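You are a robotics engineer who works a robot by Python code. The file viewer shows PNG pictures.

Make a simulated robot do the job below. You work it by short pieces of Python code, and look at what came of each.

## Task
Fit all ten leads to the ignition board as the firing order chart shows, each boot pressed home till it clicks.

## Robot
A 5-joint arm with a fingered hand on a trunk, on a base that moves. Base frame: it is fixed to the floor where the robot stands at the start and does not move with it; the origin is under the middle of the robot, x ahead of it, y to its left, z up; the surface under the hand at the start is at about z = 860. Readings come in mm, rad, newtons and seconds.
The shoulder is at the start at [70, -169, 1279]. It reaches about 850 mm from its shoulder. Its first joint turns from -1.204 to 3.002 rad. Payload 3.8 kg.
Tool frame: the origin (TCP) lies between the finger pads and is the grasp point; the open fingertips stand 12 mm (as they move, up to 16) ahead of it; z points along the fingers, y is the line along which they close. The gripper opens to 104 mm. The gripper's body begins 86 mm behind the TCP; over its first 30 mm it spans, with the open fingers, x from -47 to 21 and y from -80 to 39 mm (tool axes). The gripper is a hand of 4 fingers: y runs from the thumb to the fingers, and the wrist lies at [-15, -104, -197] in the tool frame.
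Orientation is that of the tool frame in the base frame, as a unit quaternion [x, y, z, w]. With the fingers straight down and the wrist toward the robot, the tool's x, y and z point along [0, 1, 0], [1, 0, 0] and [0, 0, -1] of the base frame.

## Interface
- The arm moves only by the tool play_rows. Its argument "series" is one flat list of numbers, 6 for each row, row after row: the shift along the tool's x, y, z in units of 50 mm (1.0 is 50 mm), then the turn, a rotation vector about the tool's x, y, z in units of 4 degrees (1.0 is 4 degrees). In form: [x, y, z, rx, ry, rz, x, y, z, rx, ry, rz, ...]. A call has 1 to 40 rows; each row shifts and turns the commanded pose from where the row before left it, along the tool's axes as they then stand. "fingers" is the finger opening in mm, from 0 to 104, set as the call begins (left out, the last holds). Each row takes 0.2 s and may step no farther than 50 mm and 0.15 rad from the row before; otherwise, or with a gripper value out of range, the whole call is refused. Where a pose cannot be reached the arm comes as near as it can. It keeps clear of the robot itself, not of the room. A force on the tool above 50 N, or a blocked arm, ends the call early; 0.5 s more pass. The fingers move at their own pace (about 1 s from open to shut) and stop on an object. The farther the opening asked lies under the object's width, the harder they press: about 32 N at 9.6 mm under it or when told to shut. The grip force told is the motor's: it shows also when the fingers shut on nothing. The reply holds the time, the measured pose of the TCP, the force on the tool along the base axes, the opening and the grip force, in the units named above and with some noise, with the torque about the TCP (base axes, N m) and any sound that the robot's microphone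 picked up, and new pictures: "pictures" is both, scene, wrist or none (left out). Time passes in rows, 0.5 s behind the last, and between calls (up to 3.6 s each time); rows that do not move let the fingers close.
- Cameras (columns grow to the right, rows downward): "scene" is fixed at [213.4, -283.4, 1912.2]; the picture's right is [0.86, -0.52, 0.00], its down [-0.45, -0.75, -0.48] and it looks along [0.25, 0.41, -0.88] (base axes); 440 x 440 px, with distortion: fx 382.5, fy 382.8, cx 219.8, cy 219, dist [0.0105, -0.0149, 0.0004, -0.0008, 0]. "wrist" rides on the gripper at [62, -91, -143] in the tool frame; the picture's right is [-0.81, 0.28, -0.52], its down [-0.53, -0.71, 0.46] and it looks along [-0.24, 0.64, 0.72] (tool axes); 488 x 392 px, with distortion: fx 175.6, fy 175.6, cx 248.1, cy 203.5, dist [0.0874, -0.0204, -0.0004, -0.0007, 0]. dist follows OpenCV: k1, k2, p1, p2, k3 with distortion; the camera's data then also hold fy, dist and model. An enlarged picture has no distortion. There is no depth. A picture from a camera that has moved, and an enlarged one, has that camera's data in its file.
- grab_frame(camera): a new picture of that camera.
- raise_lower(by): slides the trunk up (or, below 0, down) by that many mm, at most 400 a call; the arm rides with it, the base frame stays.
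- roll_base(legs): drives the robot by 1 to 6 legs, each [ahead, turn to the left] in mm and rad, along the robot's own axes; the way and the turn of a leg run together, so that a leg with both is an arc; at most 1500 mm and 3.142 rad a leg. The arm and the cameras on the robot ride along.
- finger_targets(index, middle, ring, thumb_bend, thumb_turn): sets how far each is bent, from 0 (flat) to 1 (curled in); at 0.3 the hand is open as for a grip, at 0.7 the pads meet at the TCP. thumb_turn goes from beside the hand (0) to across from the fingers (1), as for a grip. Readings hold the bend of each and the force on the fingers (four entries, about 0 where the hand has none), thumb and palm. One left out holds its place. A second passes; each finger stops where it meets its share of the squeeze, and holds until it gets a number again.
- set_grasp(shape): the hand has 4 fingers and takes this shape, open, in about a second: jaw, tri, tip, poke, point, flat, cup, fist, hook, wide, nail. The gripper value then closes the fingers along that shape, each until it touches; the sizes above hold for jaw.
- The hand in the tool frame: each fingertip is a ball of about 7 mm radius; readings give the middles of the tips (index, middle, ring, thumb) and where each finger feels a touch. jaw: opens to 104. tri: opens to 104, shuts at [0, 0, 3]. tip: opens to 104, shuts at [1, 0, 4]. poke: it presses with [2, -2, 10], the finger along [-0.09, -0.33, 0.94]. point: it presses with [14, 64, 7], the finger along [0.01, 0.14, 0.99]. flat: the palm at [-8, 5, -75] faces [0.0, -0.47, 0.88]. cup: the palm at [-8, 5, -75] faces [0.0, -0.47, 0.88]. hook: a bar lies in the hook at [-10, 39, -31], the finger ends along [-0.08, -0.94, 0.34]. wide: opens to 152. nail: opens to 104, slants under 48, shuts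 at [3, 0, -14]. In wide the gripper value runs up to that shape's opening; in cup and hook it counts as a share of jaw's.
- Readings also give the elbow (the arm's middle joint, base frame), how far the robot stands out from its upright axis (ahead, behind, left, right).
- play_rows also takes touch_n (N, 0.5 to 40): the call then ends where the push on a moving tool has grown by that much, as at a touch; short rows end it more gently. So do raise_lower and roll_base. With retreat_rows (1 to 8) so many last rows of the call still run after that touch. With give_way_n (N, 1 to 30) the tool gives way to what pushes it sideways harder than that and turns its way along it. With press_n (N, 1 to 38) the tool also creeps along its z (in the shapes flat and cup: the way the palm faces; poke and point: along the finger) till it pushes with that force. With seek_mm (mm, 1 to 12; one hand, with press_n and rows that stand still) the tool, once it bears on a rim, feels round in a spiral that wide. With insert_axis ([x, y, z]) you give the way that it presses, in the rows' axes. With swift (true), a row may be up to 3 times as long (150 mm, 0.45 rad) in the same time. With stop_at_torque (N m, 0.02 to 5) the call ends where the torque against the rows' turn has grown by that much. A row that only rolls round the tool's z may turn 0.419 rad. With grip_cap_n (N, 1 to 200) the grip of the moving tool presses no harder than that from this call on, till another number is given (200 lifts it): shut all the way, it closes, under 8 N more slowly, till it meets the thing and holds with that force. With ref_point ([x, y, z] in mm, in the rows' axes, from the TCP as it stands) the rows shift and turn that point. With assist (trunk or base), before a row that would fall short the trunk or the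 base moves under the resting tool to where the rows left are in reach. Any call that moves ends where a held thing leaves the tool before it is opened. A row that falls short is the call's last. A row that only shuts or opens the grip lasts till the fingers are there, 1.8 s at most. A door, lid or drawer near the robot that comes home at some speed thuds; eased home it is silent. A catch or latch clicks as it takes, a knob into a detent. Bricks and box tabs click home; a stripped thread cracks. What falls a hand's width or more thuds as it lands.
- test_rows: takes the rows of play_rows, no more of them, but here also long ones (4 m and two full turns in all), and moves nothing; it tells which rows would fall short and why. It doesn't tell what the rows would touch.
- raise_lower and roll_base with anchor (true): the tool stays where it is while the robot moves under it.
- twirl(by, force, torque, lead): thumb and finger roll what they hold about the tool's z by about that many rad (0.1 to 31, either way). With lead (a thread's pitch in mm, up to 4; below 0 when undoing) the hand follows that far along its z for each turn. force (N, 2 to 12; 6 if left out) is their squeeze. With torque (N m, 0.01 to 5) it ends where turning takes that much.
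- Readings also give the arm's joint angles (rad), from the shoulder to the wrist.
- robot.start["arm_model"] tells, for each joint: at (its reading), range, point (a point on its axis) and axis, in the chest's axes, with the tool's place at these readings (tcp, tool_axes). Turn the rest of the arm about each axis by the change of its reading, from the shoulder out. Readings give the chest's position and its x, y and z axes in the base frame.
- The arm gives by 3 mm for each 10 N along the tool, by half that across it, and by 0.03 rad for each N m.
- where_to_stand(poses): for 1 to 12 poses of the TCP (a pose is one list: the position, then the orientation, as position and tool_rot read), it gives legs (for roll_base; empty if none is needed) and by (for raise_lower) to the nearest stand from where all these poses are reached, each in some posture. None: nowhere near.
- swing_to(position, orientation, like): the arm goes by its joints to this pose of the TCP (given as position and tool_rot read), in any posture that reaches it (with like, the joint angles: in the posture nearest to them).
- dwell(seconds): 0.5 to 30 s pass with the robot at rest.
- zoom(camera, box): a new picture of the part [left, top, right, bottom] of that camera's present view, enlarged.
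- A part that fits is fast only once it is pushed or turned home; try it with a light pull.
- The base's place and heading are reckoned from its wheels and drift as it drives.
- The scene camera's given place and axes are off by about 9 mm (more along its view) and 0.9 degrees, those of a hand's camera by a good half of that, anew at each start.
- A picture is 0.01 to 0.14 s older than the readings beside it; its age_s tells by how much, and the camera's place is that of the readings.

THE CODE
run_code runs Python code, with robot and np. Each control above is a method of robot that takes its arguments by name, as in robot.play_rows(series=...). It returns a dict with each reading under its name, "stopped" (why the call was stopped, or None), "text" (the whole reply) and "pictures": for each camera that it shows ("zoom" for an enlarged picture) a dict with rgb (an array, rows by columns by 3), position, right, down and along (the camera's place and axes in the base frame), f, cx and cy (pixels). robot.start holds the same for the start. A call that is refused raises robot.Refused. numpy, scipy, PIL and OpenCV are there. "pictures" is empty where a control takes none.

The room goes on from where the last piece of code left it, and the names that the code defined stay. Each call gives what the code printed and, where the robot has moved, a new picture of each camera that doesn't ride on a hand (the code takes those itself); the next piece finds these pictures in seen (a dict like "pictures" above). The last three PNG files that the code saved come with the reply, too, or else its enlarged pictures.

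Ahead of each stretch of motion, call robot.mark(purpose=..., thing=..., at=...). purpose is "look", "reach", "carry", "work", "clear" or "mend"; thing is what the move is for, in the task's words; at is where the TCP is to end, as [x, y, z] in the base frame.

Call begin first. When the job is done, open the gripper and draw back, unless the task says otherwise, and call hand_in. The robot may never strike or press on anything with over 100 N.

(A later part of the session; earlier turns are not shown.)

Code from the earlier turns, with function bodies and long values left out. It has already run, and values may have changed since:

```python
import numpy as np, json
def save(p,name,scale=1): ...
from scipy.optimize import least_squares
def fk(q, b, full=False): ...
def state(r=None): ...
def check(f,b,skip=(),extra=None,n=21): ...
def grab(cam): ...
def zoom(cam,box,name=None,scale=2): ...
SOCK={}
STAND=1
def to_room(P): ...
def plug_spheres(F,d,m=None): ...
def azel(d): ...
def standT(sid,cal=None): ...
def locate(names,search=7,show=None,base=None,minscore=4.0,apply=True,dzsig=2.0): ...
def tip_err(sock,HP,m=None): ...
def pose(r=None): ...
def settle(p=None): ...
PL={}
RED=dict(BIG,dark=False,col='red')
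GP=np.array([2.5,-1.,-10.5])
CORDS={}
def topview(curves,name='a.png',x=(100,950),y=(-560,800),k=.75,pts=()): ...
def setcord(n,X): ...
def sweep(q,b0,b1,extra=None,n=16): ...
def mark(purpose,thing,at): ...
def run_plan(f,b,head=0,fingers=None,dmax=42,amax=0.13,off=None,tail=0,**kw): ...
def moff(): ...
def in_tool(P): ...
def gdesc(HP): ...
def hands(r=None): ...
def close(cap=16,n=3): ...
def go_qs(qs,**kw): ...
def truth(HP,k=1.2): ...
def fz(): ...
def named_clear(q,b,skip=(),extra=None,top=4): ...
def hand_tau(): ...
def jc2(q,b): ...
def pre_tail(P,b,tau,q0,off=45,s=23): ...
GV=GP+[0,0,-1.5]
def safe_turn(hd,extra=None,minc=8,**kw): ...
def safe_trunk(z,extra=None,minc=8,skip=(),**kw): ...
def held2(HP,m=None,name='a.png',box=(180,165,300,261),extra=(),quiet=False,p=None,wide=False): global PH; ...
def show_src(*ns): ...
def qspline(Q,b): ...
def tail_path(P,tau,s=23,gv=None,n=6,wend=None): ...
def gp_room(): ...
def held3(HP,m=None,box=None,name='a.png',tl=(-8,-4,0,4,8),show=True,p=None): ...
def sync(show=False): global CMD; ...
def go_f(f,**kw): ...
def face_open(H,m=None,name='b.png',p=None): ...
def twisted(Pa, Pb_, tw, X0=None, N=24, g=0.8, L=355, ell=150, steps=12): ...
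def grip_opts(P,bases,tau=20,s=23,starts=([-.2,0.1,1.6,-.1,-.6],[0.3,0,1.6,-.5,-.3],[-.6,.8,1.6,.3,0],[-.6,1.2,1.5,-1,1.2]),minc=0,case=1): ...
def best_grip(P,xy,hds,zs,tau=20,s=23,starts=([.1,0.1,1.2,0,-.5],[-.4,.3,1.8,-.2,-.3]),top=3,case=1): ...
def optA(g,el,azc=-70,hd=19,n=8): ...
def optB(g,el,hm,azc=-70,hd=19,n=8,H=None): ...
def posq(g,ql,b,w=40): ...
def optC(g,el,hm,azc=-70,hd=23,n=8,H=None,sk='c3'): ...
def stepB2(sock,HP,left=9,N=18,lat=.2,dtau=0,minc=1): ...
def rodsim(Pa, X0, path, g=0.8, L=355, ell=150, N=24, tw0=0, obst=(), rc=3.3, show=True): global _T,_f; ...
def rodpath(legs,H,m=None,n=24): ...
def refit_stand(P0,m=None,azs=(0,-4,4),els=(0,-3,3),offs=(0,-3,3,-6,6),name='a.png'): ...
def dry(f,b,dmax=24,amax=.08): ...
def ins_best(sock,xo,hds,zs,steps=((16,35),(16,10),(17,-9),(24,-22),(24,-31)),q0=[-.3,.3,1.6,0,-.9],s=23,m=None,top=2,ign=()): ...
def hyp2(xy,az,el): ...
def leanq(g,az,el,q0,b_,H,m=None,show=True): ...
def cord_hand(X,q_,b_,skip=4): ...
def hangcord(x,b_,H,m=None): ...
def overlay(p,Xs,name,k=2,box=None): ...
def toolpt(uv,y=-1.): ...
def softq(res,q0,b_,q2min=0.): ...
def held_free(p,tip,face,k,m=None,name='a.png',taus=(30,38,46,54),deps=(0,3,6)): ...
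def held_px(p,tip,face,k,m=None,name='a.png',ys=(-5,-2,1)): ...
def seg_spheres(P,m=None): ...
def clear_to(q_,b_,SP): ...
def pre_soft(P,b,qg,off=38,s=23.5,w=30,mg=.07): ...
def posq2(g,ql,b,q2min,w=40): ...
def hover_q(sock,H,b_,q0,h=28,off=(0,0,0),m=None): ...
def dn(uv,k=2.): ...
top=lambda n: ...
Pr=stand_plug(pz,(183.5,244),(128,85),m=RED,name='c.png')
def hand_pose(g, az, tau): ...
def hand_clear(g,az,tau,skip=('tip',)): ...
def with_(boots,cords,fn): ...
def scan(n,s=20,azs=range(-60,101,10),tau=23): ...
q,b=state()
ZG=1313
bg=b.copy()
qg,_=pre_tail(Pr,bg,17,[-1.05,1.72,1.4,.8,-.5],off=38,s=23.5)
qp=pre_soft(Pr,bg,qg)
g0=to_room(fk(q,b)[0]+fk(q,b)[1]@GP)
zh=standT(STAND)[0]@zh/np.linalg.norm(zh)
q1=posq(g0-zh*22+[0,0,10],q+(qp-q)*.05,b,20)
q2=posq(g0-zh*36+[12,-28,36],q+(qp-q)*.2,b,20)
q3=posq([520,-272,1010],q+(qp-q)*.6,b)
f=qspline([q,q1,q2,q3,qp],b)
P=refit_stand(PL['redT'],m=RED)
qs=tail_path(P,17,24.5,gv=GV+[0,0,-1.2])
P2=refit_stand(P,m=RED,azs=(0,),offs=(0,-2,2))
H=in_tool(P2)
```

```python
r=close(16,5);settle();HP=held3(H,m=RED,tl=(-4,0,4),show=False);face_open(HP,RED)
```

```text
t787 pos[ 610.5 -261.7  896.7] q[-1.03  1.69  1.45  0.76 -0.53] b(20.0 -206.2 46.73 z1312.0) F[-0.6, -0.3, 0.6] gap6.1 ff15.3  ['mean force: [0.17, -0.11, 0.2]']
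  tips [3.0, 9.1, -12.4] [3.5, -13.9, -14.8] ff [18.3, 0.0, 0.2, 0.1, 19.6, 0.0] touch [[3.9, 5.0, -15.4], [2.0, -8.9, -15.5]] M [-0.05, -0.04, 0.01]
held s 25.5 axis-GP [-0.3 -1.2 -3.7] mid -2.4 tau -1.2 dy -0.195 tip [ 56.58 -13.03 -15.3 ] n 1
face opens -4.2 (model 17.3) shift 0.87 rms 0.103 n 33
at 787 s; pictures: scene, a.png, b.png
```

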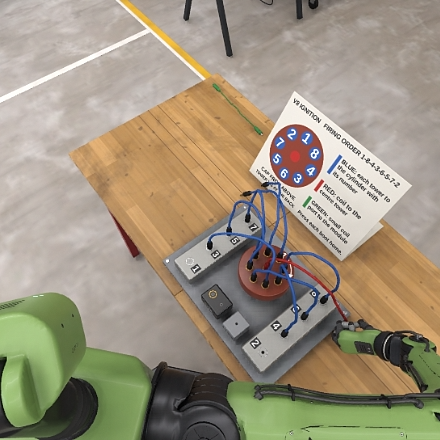

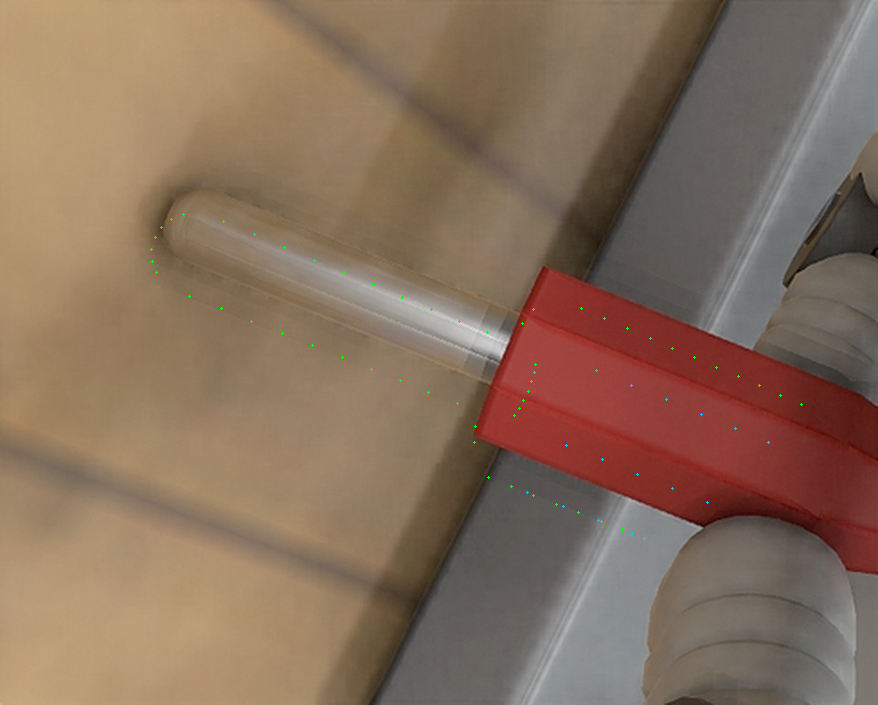

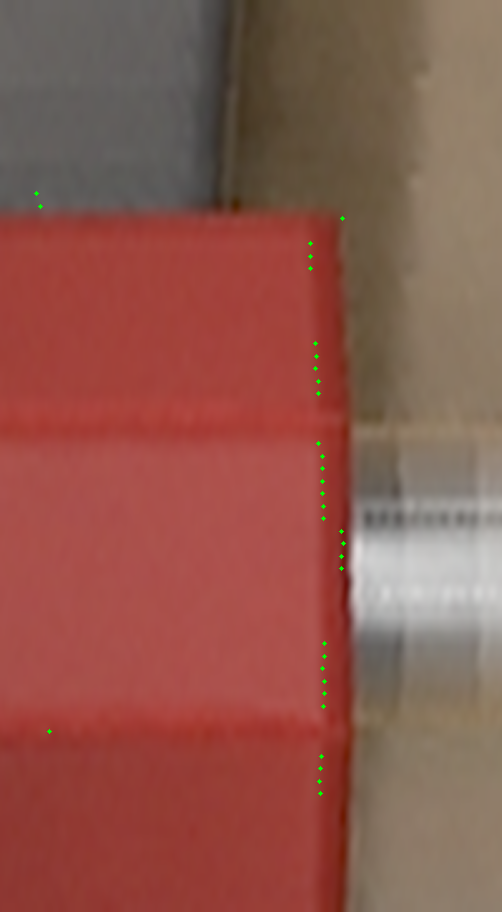

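```python
show_src('held2','held_px')
HP=held2(H,RED);HP=held3(HP,m=RED,tl=(-4,0,4),show=True);face_open(HP,RED)
```

```text
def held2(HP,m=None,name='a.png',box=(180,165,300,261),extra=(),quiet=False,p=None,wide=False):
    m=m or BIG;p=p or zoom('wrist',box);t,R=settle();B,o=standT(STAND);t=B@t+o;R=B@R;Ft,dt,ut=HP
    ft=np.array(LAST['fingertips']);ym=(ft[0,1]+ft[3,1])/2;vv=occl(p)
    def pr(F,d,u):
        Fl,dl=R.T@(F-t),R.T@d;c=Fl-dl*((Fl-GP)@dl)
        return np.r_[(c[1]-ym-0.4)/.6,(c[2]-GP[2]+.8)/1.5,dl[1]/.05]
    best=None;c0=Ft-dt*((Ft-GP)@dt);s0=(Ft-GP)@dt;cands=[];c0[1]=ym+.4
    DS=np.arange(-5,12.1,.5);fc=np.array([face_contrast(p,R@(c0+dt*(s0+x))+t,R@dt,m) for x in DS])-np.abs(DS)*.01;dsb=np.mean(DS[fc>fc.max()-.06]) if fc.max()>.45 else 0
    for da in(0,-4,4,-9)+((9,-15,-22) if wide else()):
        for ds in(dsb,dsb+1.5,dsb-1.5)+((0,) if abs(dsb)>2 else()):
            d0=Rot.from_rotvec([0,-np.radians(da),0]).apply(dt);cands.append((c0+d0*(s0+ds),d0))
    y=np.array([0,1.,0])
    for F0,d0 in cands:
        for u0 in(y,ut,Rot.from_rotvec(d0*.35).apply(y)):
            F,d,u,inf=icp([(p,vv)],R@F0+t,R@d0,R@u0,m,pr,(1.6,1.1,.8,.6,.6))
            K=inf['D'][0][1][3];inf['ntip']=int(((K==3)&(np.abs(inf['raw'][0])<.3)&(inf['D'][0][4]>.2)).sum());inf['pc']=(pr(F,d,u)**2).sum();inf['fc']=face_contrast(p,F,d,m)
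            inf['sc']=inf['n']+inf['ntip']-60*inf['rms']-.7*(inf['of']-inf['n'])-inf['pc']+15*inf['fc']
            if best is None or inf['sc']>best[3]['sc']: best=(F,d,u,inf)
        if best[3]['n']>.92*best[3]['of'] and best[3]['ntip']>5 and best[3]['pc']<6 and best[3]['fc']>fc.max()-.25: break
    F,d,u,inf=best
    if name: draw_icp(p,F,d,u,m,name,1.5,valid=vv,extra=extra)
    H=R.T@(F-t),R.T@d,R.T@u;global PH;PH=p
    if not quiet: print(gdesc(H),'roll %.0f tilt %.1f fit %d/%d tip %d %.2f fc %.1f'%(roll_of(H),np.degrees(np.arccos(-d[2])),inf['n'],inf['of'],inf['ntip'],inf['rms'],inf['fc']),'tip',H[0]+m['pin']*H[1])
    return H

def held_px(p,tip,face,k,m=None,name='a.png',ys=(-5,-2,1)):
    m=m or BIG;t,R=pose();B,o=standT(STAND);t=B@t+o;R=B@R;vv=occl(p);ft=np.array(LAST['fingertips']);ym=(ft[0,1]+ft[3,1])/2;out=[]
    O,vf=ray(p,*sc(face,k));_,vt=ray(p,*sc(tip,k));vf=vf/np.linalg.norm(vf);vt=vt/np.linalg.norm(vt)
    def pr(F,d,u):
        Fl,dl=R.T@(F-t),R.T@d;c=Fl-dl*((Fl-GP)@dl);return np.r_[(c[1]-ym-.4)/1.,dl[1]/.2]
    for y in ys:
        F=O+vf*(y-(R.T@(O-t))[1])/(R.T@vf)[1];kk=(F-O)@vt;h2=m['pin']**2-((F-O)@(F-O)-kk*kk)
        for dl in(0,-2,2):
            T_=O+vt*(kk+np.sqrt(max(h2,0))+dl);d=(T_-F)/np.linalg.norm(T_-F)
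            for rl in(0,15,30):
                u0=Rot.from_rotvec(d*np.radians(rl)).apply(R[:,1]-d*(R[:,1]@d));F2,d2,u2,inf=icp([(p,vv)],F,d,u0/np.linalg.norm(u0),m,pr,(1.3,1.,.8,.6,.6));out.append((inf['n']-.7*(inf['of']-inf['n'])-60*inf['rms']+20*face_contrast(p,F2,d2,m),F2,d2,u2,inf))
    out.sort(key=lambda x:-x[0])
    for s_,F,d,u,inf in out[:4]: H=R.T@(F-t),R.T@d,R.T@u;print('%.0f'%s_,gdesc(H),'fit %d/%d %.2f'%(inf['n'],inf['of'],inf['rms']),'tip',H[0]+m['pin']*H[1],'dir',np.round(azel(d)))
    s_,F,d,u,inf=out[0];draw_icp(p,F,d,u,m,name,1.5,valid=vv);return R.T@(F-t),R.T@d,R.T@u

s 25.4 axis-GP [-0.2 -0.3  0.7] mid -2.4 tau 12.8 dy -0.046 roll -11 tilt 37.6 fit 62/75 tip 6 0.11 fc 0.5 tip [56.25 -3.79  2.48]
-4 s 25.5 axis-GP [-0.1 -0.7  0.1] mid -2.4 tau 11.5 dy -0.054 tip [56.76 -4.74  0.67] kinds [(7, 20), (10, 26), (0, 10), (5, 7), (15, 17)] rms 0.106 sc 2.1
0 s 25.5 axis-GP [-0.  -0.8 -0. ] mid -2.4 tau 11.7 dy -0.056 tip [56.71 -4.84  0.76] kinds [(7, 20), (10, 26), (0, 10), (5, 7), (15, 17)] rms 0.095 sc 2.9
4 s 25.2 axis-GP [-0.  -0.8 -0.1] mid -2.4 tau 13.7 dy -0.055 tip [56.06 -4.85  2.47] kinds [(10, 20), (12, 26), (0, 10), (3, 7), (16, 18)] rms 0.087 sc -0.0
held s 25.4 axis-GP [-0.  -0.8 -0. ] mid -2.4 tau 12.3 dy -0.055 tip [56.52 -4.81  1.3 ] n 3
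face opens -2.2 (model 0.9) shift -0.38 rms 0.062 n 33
at 787 s; pictures: a.png, b.png
```

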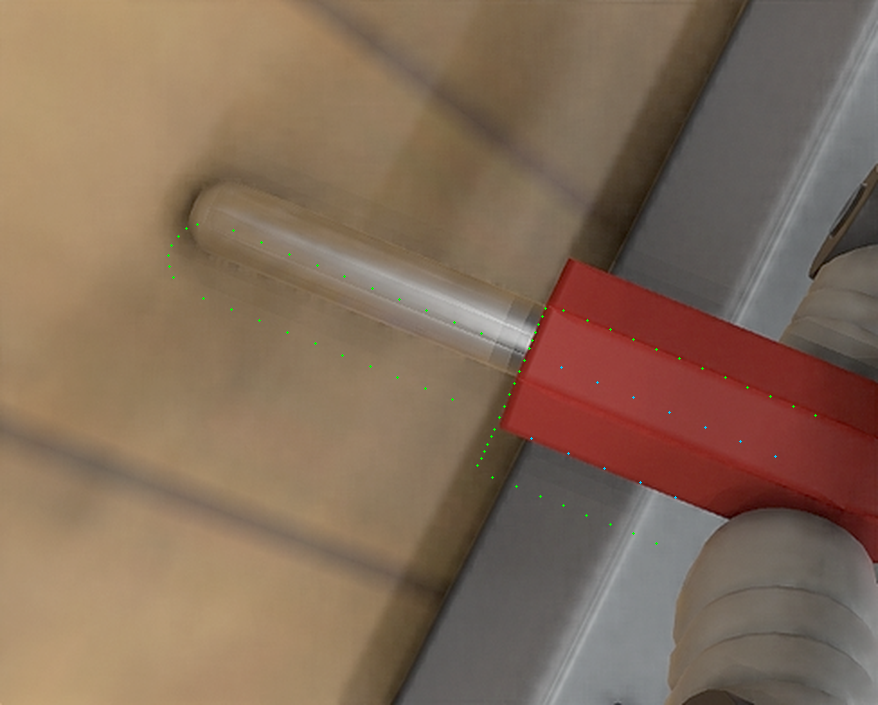

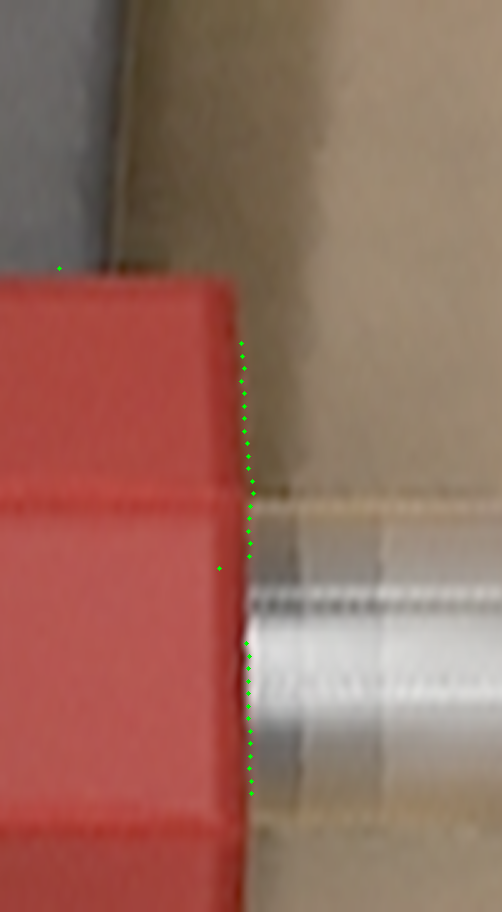

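```python
for dz in(-4,-6):
    H0=(H[0]+[1,-0.5,dz+1],H[1],H[2]);HP=held3(H0,m=RED,tl=(-4,0,4),show=True)
face_open(HP,RED)
```

```text
-4 s 24.7 axis-GP [ 1.8 -0.2 -6.4] mid -2.4 tau 15.8 dy -0.021 tip [56.9  -2.31 -2.06] kinds [(14, 20), (20, 26), (0, 10), (7, 7), (18, 18)] rms 0.083 sc 41.0
0 s 24.6 axis-GP [ 1.7  0.1 -5.9] mid -2.4 tau 16.2 dy -0.019 tip [56.64 -1.95 -1.15] kinds [(8, 20), (20, 26), (0, 10), (6, 7), (17, 17)] rms 0.050 sc 26.9
4 s 24.6 axis-GP [ 1.7  0.1 -5.9] mid -2.4 tau 16.3 dy -0.018 tip [56.6  -1.89 -1.04] kinds [(8, 20), (20, 26), (0, 10), (5, 7), (17, 17)] rms 0.051 sc 25.1
held s 24.7 axis-GP [ 1.8 -0.2 -6.4] mid -2.4 tau 15.8 dy -0.021 tip [56.9  -2.31 -2.06] n 1
-4 s 24.7 axis-GP [ 1.8 -0.2 -6.4] mid -2.4 tau 15.7 dy -0.021 tip [56.92 -2.34 -2.12] kinds [(16, 20), (20, 26), (0, 10), (7, 7), (18, 18)] rms 0.082 sc 42.8
0 s 24.7 axis-GP [ 1.8 -0.2 -6.4] mid -2.4 tau 15.7 dy -0.021 tip [56.92 -2.34 -2.11] kinds [(16, 20), (20, 26), (0, 10), (7, 7), (18, 18)] rms 0.078 sc 43.2
4 s 24.7 axis-GP [ 1.8 -0.3 -6.4] mid -2.4 tau 15.8 dy -0.019 tip [56.88 -2.3  -2.  ] kinds [(12, 20), (20, 26), (0, 10), (7, 7), (17, 17)] rms 0.088 sc 32.3
held s 24.7 axis-GP [ 1.8 -0.2 -6.4] mid -2.4 tau 15.7 dy -0.021 tip [56.92 -2.34 -2.11] n 2
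face opens -3.0 (model -2.9) shift -0.62 rms 0.079 n 40
at 787 s; pictures: a.png, b.png
```

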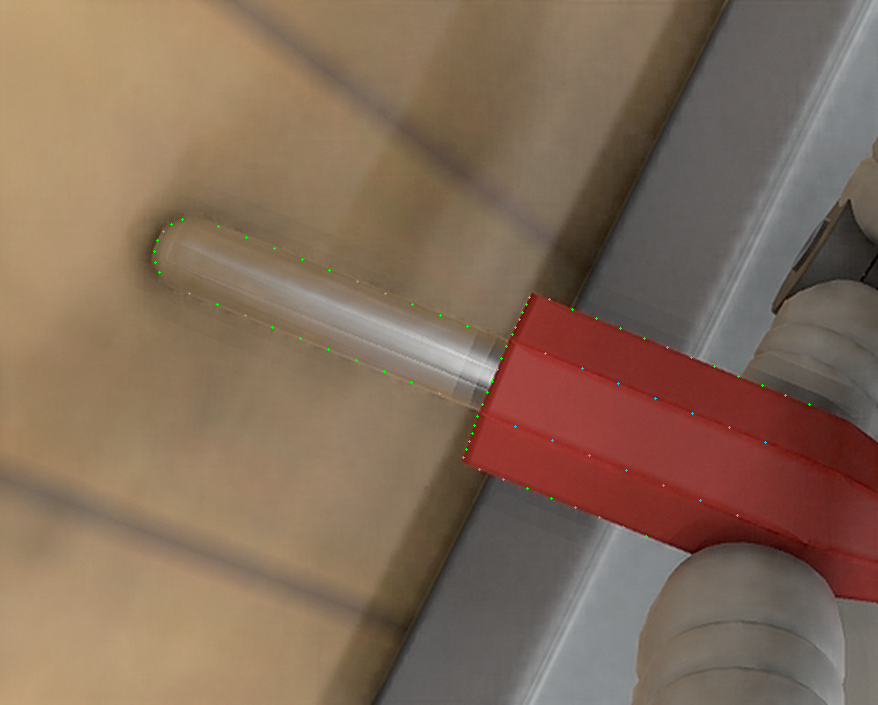

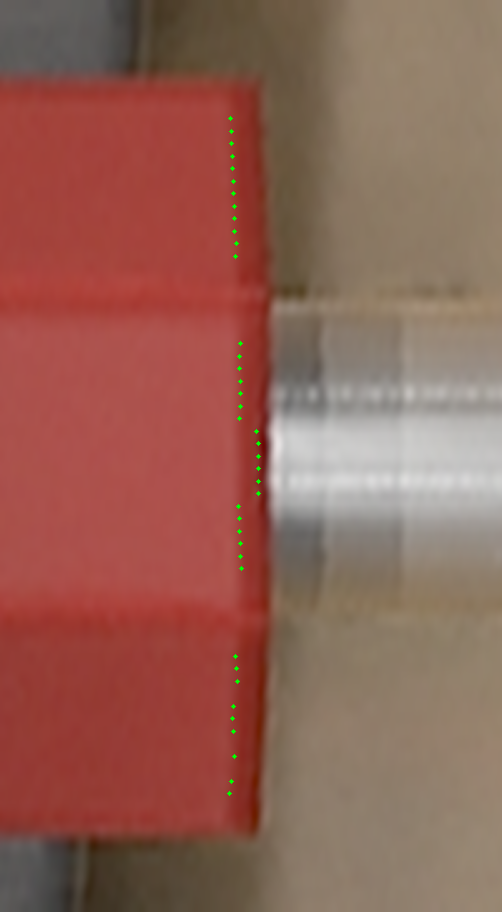

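```python
sync();t,R=pose();B_,o_=standT(STAND);P3=(to_room(t+R@HP[0]),B_@R@HP[1],B_@R@HP[2]);print(P3[0],P2[0])
q,b=state();tm,Rm=fk(q,b);g=tm+Rm@GP-Rm[:,2]*2.6
x=least_squares(lambda x:np.r_[fk(x,b)[0]+fk(x,b)[1]@GP-g,30*(x-q)],q).x
mark('mend',"better grip on the red lead's boot",fk(x,b)[0]);r=go_qs([q,q,x,x],fingers=23);hands();settle()
P4=refit_stand(P2,m=RED,azs=(0,),offs=(0,-2,2));H=in_tool(P4);print(gdesc(H))
```

```text
[ 617.89 -267.07  886.87] [ 619.81 -263.56  886.38]
t789 pos[ 609.5 -264.6  899.3] q[-1.03  1.68  1.44  0.78 -0.53] b(21.4 -205.5 46.73 z1313.9) F[-0.4, -0.5, 1.1] gap24.0 ff0.1  
   rows 4 err [ 0.1 -0.8  1.1] [-0.1 -0.  -0. ]
  tips [3.2, 20.2, -13.9] [3.3, -19.7, -15.4] ff [0.0, 0.0, 0.0, 0.0, 0.0, 0.0] touch None M [-0.01, -0.05, -0.02]
face [ 618.21 -267.36  885.35] az -76.0 el -56.2 fit 73/88 0.08 fc 1.0
s 24.8 axis-GP [ 0.9 -0.  -3.1] mid 0.2 tau 15.5 dy -0.019
at 789 s; pictures: scene, a.png
```

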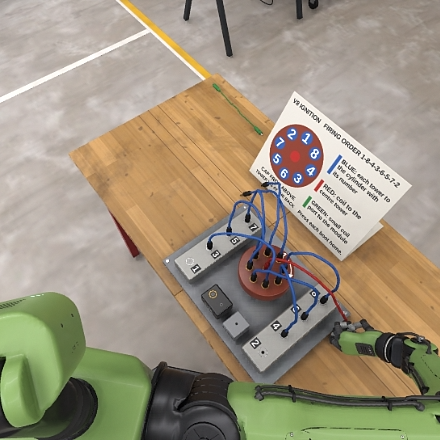

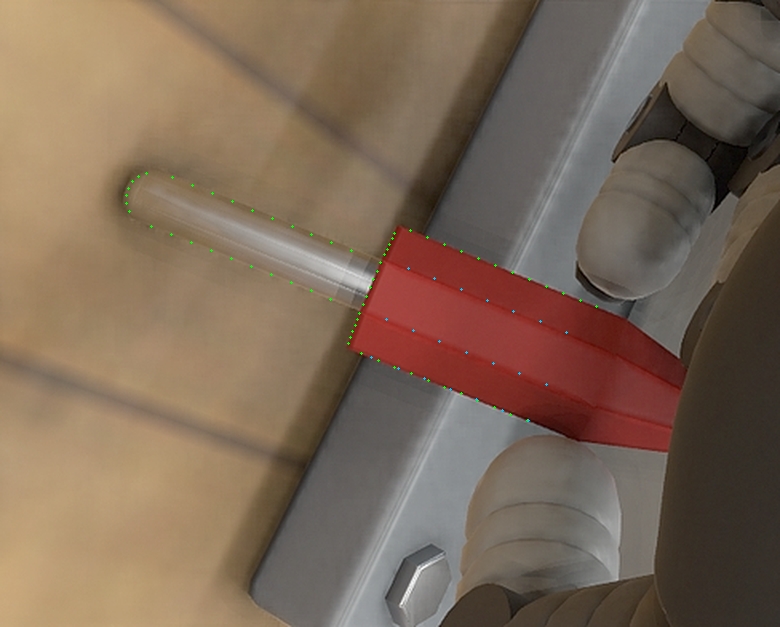

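```python
sync();q,b=state();tm,Rm=fk(q,b);g=tm+Rm@GP-Rm[:,2]*1.4+Rm[:,0]*.6
x=least_squares(lambda x:np.r_[fk(x,b)[0]+fk(x,b)[1]@GP-g,30*(x-q)],q).x
r=go_qs([x]);settle();H=in_tool(P4);print(gdesc(H))
dep=(H[0]-H[1]*((H[0]-GP)@H[1])-GP)[2]
if -2.7<dep<-1.0:
    r=close(16,5);settle();HP=held3((H[0]+[.3,-.5,-1.5],H[1],H[2]),m=RED,tl=(-4,0,4),show=True);face_open(HP,RED)
```

```text
t789 pos[ 608.5 -265.2  899.8] q[-1.03  1.67  1.44  0.79 -0.53] b(21.3 -205.6 46.73 z1313.8) F[0.0, -1.1, 0.8] gap23.9 ff0.1  
   rows 1 err [-0.7 -0.2  1.1] [-0.   0.1  0.1]
s 25.4 axis-GP [ 0.3  0.1 -1. ] mid 0.2 tau 15.5 dy -0.025
at 789 s; pictures: scene
```

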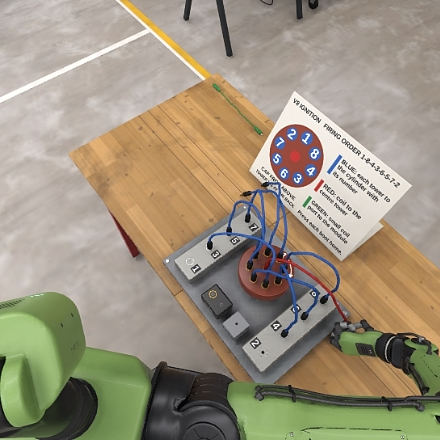

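```python
for i in range(2):
    P5=refit_stand(P4,m=RED,azs=(0,),offs=(0,-2,2));H=in_tool(P5);print(gdesc(H))
```

```text
face [ 617.54 -267.82  886.25] az -75.3 el -56.1 fit 74/88 0.07 fc 1.0
s 24.8 axis-GP [ 0.6  0.4 -2. ] mid 0.2 tau 15.6 dy -0.031
face [ 617.55 -267.85  886.29] az -75.3 el -56.2 fit 74/88 0.08 fc 1.0
s 24.8 axis-GP [ 0.6  0.4 -2.1] mid 0.2 tau 15.7 dy -0.031
at 789 s; pictures: a.png
```

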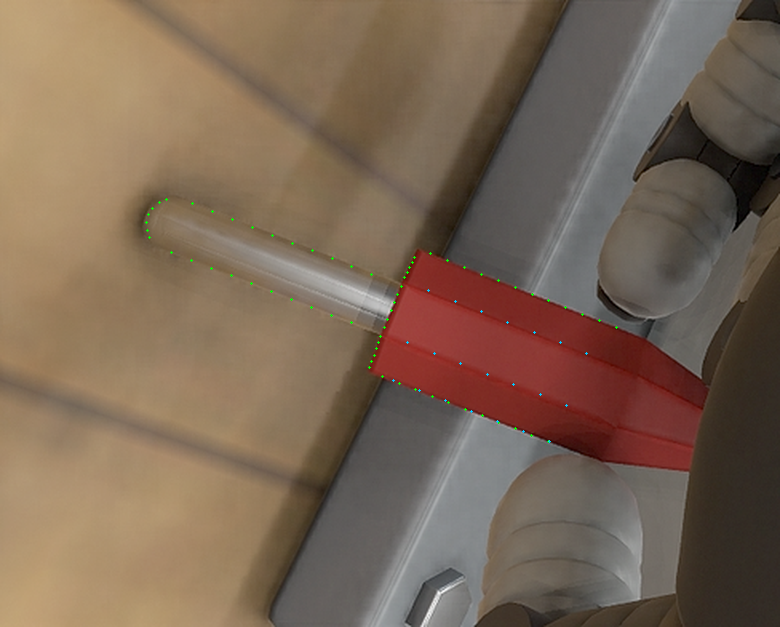

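```python
r=close(16,5);settle();HP=held3((H[0]+[.3,-.5,-1.8],H[1],H[2]),m=RED,tl=(-4,0,4),show=True);face_open(HP,RED)
```

```text
t791 pos[ 608.5 -265.3  899.7] q[-1.03  1.67  1.44  0.79 -0.53] b(21.3 -205.5 46.73 z1313.9) F[1.0, -0.2, -0.4] gap10.1 ff15.9  ['mean force: [-0.04, 0.16, -0.12]']
  tips [2.1, 11.5, -14.0] [2.8, -12.8, -16.8] ff [13.3, 0.0, 0.0, 0.0, 13.4, 0.1] touch [[2.5, 6.9, -13.7], [3.2, -8.0, -15.2]] M [0.02, 0.05, -0.01]
-4 s 24.9 axis-GP [ 1.1  1.2 -3.6] mid -0.7 tau 16.5 dy -0.069 tip [56.17 -3.59  1.45] kinds [(18, 20), (21, 26), (0, 10), (7, 7), (18, 18)] rms 0.070 sc 48.9
0 s 24.9 axis-GP [ 1.1  1.2 -3.6] mid -0.7 tau 16.5 dy -0.069 tip [56.17 -3.59  1.45] kinds [(18, 20), (21, 26), (0, 10), (7, 7), (18, 18)] rms 0.070 sc 48.9
4 s 24.9 axis-GP [ 1.1  1.2 -3.6] mid -0.7 tau 16.5 dy -0.068 tip [56.16 -3.57  1.47] kinds [(18, 20), (21, 26), (0, 10), (7, 7), (18, 18)] rms 0.075 sc 48.5
held s 24.9 axis-GP [ 1.1  1.2 -3.6] mid -0.7 tau 16.5 dy -0.069 tip [56.17 -3.58  1.45] n 3
face opens -2.4 (model -2.0) shift -0.66 rms 0.082 n 37
at 791 s; pictures: scene, a.png, b.png
```

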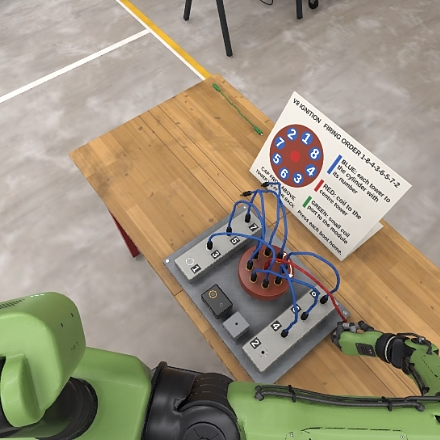

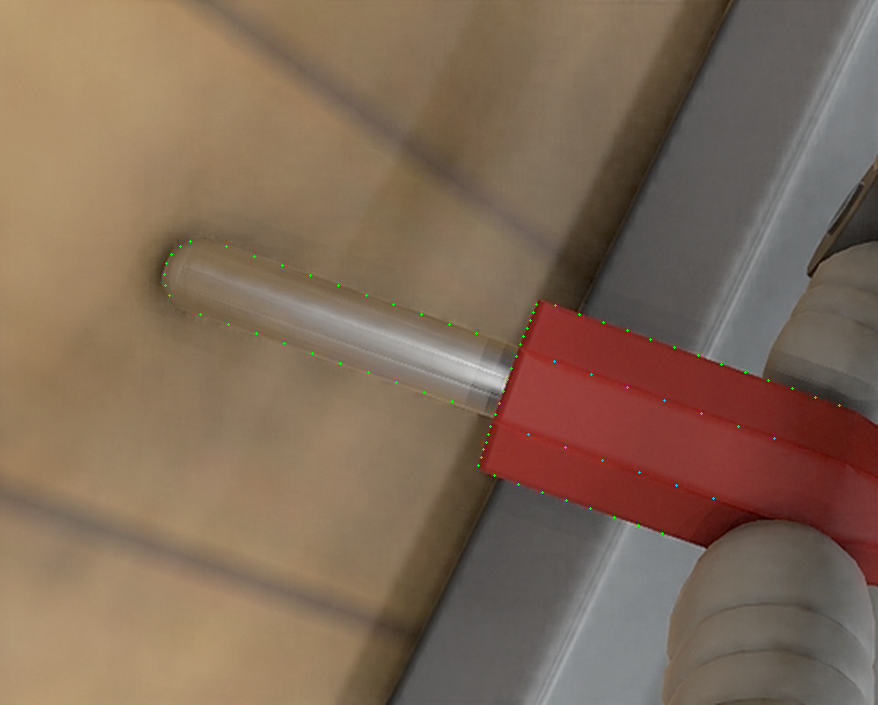

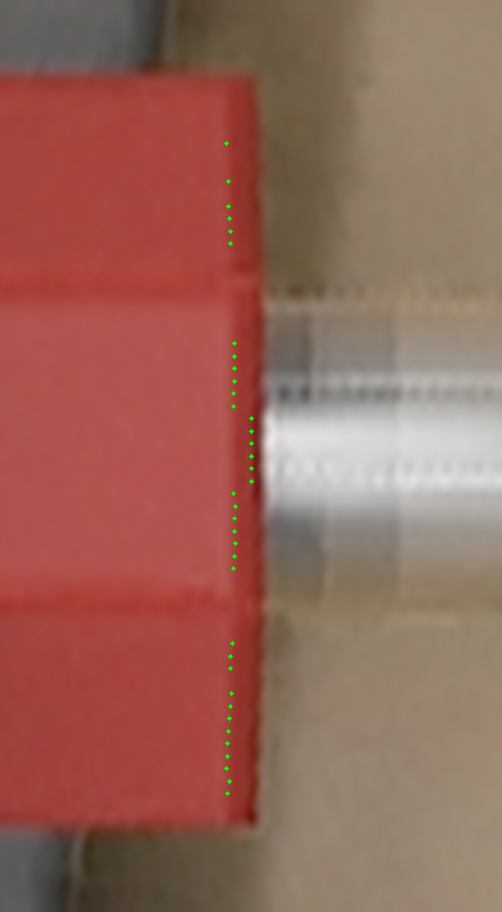

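```python
X0=CORDS['red'].copy();setcord('red',None);sock=SOCK['coil'];q,b=state();EX=plug_spheres(HP[0],HP[1]);Ht=truth(HP)
b1=b.copy();b1[3]=1474;b2=b1.copy();b2[2]=np.radians(67)
qh=hover_q(sock,Ht,b2,[-.72,.23,1.8,.2,-1.12],28,(-2,-2,0))
qi=hover_q(sock,Ht,b2,qh+[-.05,.2,.1,.1,.1],100,(8,-25,0))
print('qi before the turn',to_room(fk(qi,b1)[0]+fk(qi,b1)[1]@GP))
qm1=posq([545,-255,1120],q+(qi-q)*.3,b1);qm2=posq([440,-215,1125],q+(qi-q)*.7,b1)
f=qspline([q,qm1,qm2,qi],b1);f2=qspline([qi,qh],b2)
for s in np.linspace(0,1,11): x=f(s);t_,R_=fk(x,b1);print('%.2f'%s,to_room(t_+R_@GP).round(0),x,np.round(azel(R_@HP[1])),named_clear(x,b1,(),EX,2))
print('turn',sweep(qi,b1,b2,EX),'down',check(f2,b2,(),EX))
pa=rodpath([('b',q,b,b1),('q',f,b1),('b',qi,b1,b2),('q',f2,b2)],HP,n=14)
o=rodsim(SOCK['tc']+[0,0,40],X0,pa,obst=('L6c','L4c','L3c'))
print(o[-1][0].round(0)[::2].tolist())
topview([(x[0],(255,0,0)) for x in o[::3]],x=(300,750),y=(-380,180),k=1.6)
```

```text
hover [-0.78  0.25  1.9   0.27 -1.16] 0.0 [ 37. -16.] sv73 [(58, 'cam', 'bankR'), (58, 'cam', 'mod'), (60, 'thenar', 'coil')]
hover [-0.95  0.87  2.01  0.49 -0.87] 0.0 [ 68. -16.] sv50 [(38, 'cam', 'cordL4c'), (53, 'tip', 'cordL6c'), (83, 'cam', 'bootc4')]
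qi before the turn [ 407.08 -149.54 1077.15]
0.00 [ 614. -250. 1065.] [-1.03  1.67  1.44  0.79 -0.53] [-74. -55.] [(67, 'tip', 'cordL8'), (79, 'tip', 'cordL6c')]
0.10 [ 596. -250. 1082.] [-1.    1.62  1.4   0.98 -0.56] [-74. -64.] [(75, 'tip', 'cordL6c'), (76, 'tip', 'cordL8')]
0.20 [ 574. -251. 1100.] [-0.98  1.57  1.37  1.15 -0.6 ] [-74. -72.] [(80, 'tip', 'cordL6c'), (88, 'plug', 'cordL8')]
0.30 [ 548. -251. 1113.] [-0.96  1.51  1.38  1.28 -0.65] [-74. -80.] [(81, 'tip', 'cordL4c'), (89, 'tip', 'cordL6c')]
0.40 [ 515. -245. 1120.] [-0.96  1.45  1.43  1.33 -0.71] [-69. -87.] [(68, 'tip', 'cordL4c'), (81, 'plug', 'cordL6c')]
0.50 [ 481. -233. 1123.] [-0.97  1.38  1.52  1.32 -0.77] [ 85. -87.] [(49, 'plug', 'cordL4c'), (81, 'plug', 'cordL6c')]
0.60 [ 450. -218. 1121.] [-0.98  1.3   1.62  1.25 -0.82] [ 88. -83.] [(26, 'plug', 'cordL4c'), (85, 'tip', 'cordL6c')]
0.70 [ 428. -199. 1114.] [-0.98  1.21  1.73  1.11 -0.86] [ 82. -82.] [(26, 'plug', 'cordL4c'), (83, 'tip', 'cordL6c')]
0.80 [ 415. -180. 1103.] [-0.98  1.11  1.83  0.93 -0.87] [ 74. -83.] [(23, 'tip', 'cordL4c'), (82, 'tip', 'cordL6c')]
0.90 [ 410. -163. 1090.] [-0.96  0.99  1.92  0.72 -0.87] [ 65. -86.] [(15, 'tip', 'cordL4c'), (83, 'plug', 'bootc4')]
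1.00 [ 407. -150. 1077.] [-0.95  0.87  2.01  0.49 -0.87] [ 22. -90.] [(16, 'tip', 'cordL4c'), (77, 'plug', 'bootc4')]
turn ((16.1, 'tip', 'cordL4c'), np.float64(0.0)) down (((28.0, 'plug', 'coil'), np.float64(1.0)), np.float64(0.2))
  rear [ 609. -245.  919.] twist -1 top 1063 self 107 M 0.001 gap 1 mid [ 566. -138. 1050.]
  rear [ 609. -245.  964.] twist -2 top 1083 self 110 M 0.000 gap 2 mid [ 562. -127. 1080.]
  rear [ 609. -245. 1010.] twist -2 top 1104 self 112 M 0.003 gap 2 mid [ 556. -115. 1104.]
  rear [ 609. -245. 1056.] twist -3 top 1124 self 114 M 0.007 gap 2 mid [ 551. -105. 1120.]
  rear [ 583. -248. 1105.] twist -20 top 1153 self 110 M 0.019 gap 2 mid [ 535. -101. 1133.]
  rear [ 504. -245. 1137.] twist -61 top 1178 self 101 M 0.033 gap 5 mid [ 503. -100. 1139.]
  rear [ 423. -202. 1128.] twist -102 top 1180 self 99 M 0.030 gap 4 mid [ 481.  -80. 1146.]
  rear [ 404. -152. 1092.] twist -104 top 1169 self 107 M 0.015 gap 3 mid [ 479.  -51. 1151.]
  rear [ 397. -114. 1092.] twist -125 top 1174 self 105 M 0.012 gap 3 mid [ 479.  -26. 1155.]
  rear [ 386.  -77. 1092.] twist -150 top 1175 self 103 M 0.011 gap 3 mid [ 475.   -2. 1154.]
  rear [ 371.  -42. 1092.] twist -181 top 1174 self 103 M 0.010 gap 4 mid [ 472.   14. 1152.]
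  rear [ 367.  -23. 1083.] twist -194 top 1169 self 103 M 0.009 gap 4 mid [ 472.   18. 1150.]
  rear [ 370.  -19. 1063.] twist -192 top 1161 self 102 M 0.006 gap 4 mid [ 469.   12. 1149.]
  rear [ 365.  -13. 1041.] twist -195 top 1151 self 103 M 0.004 gap 4 mid [ 461.    6. 1144.]
  rear [ 352.   -2. 1020.] twist -202 top 1137 self 106 M 0.006 gap 3 mid [ 450.   -0. 1135.]
  rear [ 352.   -2. 1020.] twist -202 top 1137 self 106 M 0.006 gap 3 mid [ 450.   -0. 1135.]
[[509.0, -18.0, 987.0], [510.0, -16.0, 1016.0], [511.0, -11.0, 1045.0], [508.0, -6.0, 1074.0], [497.0, -2.0, 1102.0], [477.0, -0.0, 1123.0], [450.0, -0.0, 1135.0], [421.0, -2.0, 1136.0], [394.0, -4.0, 1124.0], [373.0, -5.0, 1104.0], [359.0, -5.0, 1078.0], [352.0, -5.0, 1049.0], [350.0, -4.0, 1019.0]]
at 791 s; pictures: a.png
```

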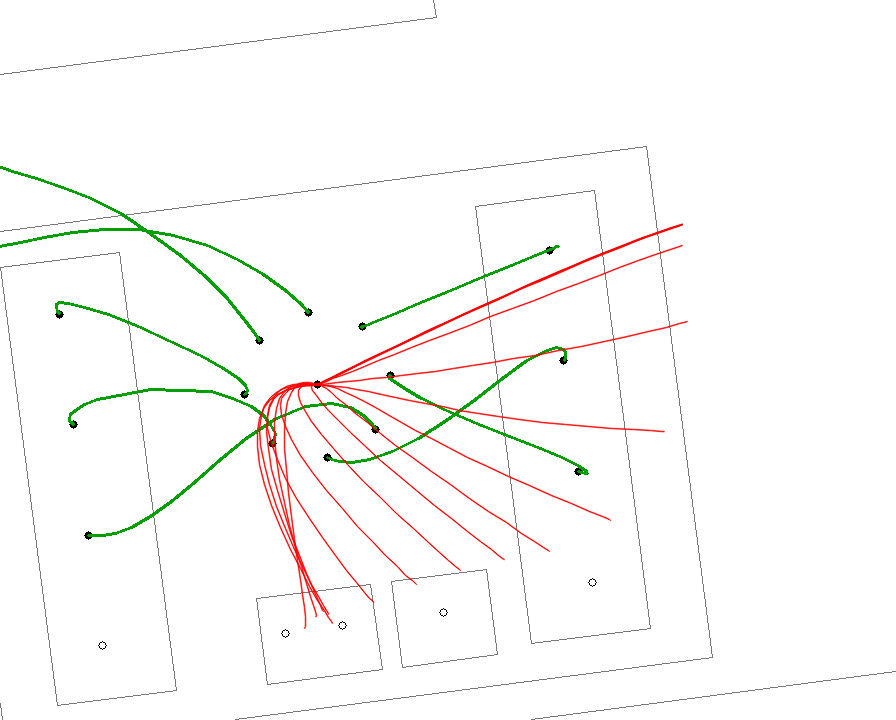

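```python
qi=posq([388,-158,1098],np.array([-.95,.8,2.02,.5,-.9]),b1);qm1=posq([540,-258,1120],q+(qi-q)*.3,b1);qm2=posq([430,-226,1124],q+(qi-q)*.7,b1)
f=qspline([q,qm1,qm2,qi],b1);f2=qspline([qi,qh],b2);print(qi,np.round(azel(fk(qi,b1)[1]@HP[1])),to_room(fk(qi,b2)[0]+fk(qi,b2)[1]@GP))
c=check(f,b1,(),EX);print(c,'turn',sweep(qi,b1,b2,EX),'down',check(f2,b2,(),EX))
mark('carry','red lead to the coil',fk(qh,b2)[0]);safe_trunk(1474);hands();sync();q,b=state()
f=qspline([q,qm1,qm2,qi],b)
if c[0][0][0]>20:
    r=go_f(f,dmax=26,amax=.09);hands();settle()
    save(zoom('scene',[200,200,380,380]),'b.png',2)
```

```text
[-0.99  0.87  2.    0.65 -0.95] [ 65. -83.] [ 347.86  -33.82 1095.53]
(((35.5, 'tip', 'cordL4c'), np.float64(0.9)), np.float64(0.12)) turn ((37.6, 'tip', 'cordL4c'), np.float64(0.0)) down (((28.0, 'plug', 'coil'), np.float64(1.0)), np.float64(0.16))
trunk (28, 'tip', 'plate')
t793 pos[ 608.1 -265.1 1060.2] q[-1.03  1.67  1.44  0.79 -0.53] b(19.7 -206.1 46.73 z1473.1) F[-0.9, -0.2, 0.3] gap10.1 ff15.8  
  tips [2.1, 11.5, -14.0] [2.8, -12.8, -16.8] ff [13.5, 0.0, 0.0, 0.1, 13.5, 0.1] touch [[3.1, 7.2, -14.3], [3.4, -8.2, -15.0]] M [0.0, 0.03, 0.01]
t797 pos[ 385.6 -161.  1096.7] q[-0.99  0.87  2.01  0.65 -0.96] b(19.8 -206.6 46.73 z1472.6) F[0.2, -0.4, 0.4] gap10.1 ff16.3  
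   rows 16 err [-0.4  0.4  1.1] [-0.1 -0.2 -0.1]
  tips [2.1, 11.5, -14.0] [2.8, -12.8, -16.8] ff [13.6, 0.0, 0.1, 0.0, 13.8, 0.0] touch [[3.3, 6.8, -14.2], [3.6, -7.9, -14.4]] M [0.02, 0.01, 0.02]
at 798 s; pictures: scene, b.png
```

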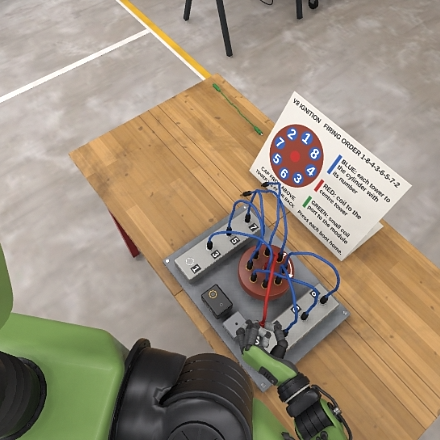

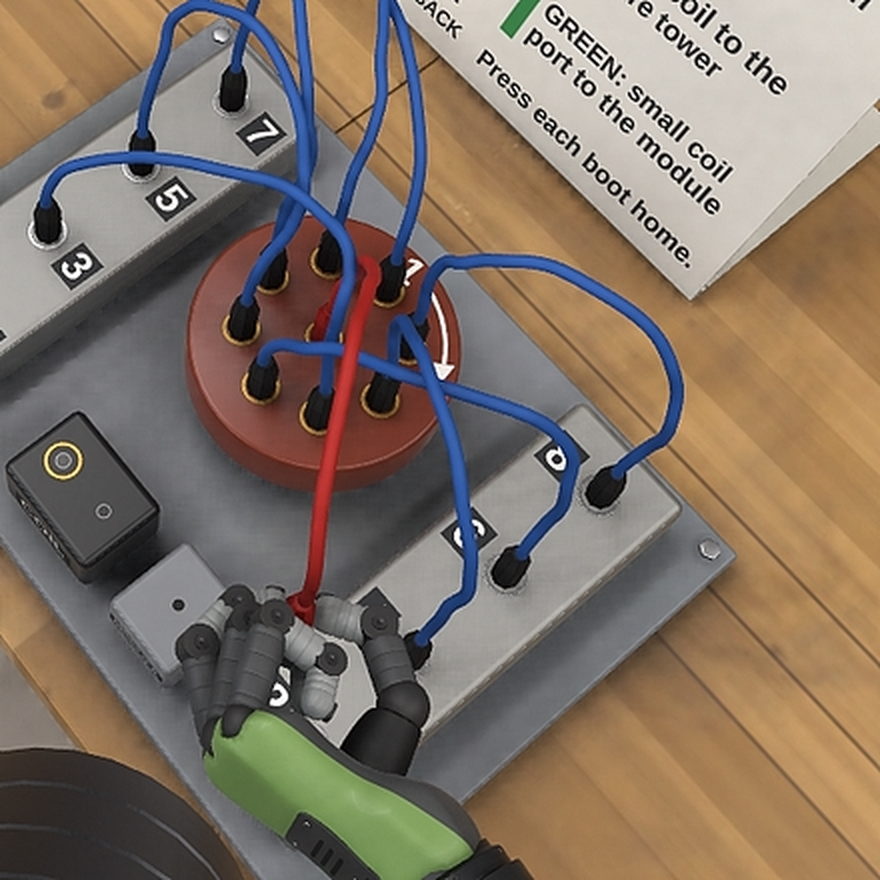

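```python
safe_turn(67,EX);hands();sync();q,b=state()
locate(['coil','gc','gm','c1'],search=12,dzsig=1.5)
qh=hover_q(sock,truth(HP,1.2),b,qh,28,(-2,-2,0));qm=posq([349,-10,1050],(q+qh)/2,b);f2=qspline([q,qm,qh],b);c=check(f2,b,(),EX);print(c)
ok=run_plan(f2,b,off=moff(),dmax=22,amax=.08,dry=True)
if ok and c[0][0][0]>15:
    r=go_f(f2,dmax=22,amax=.08);hands();settle()
    HP=held3(HP,m=RED,tl=(-3,0,3),show=False);face_open(HP,RED)
    locate(['coil','gc','c1'],dzsig=.8)
    print('tip-socket',tip_err(sock,truth(HP)));print(fz(),hand_tau())
p=grab('wrist');save(p,'c.png',2)
```

```text
turn (88, 'cam', 'bootc4') (40.7, 'tip', 'cordL4c')
t804 pos[ 344.7  -36.2 1096.6] q[-0.99  0.87  2.01  0.64 -0.95] b(19.9 -207.0 67.11 z1471.9) F[0.3, -0.7, -0.6] gap10.2 ff16.0  
  tips [2.1, 11.5, -14.0] [3.3, -14.2, -15.2] ff [13.3, 0.0, 0.1, 0.0, 13.6, 0.0] touch [[3.5, 7.2, -13.8], [2.7, -8.6, -14.8]] M [-0.01, 0.02, -0.04]
locate: shift [-0.36  1.28 -0.69] turn 0.17 {'coil': 0.06, 'gc': 0.03, 'c1': 0.04}
hover [-0.78  0.27  1.91  0.27 -1.15] 0.0 [ 38. -16.] sv73 [(56, 'cam', 'bankR'), (57, 'cam', 'mod'), (60, 'thenar', 'coil')]
(((28.0, 'plug', 'coil'), np.float64(1.0)), np.float64(0.16))
10 every row is in reach
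t810 pos[ 364.7   -7.5 1005.2] q[-0.78  0.27  1.91  0.27 -1.14] b(21.1 -206.2 67.07 z1471.1) F[0.8, 0.0, -0.4] gap10.1 ff15.7  
   rows 10 err [ 0.9  0.3 -0.4] [-0.2 -0.1  0.3]
  tips [2.1, 11.5, -14.0] [3.3, -14.2, -15.2] ff [13.7, 0.1, 0.0, 0.0, 13.7, 0.0] touch [[3.8, 6.8, -14.5], [3.7, -8.8, -15.1]] M [-0.03, -0.01, -0.01]
held s 24.4 axis-GP [ 1.5  0.3 -4.5] mid -1.3 tau 18.2 dy -0.031 tip [55.61 -2.33  1.94] n 2
face opens -7.4 (model -4.5) shift 0.28 rms 0.162 n 36
locate: shift [ 0.18 -1.15  0.73] turn -0.02 {'coil': 0.07, 'gc': 0.06, 'c1': 0.01}
tip-socket [-1.65 -2.63 29.95]
[ 0.8  0.  -0.4] 16.45578694734185
at 814 s; pictures: scene, a.png, b.png, c.png
```

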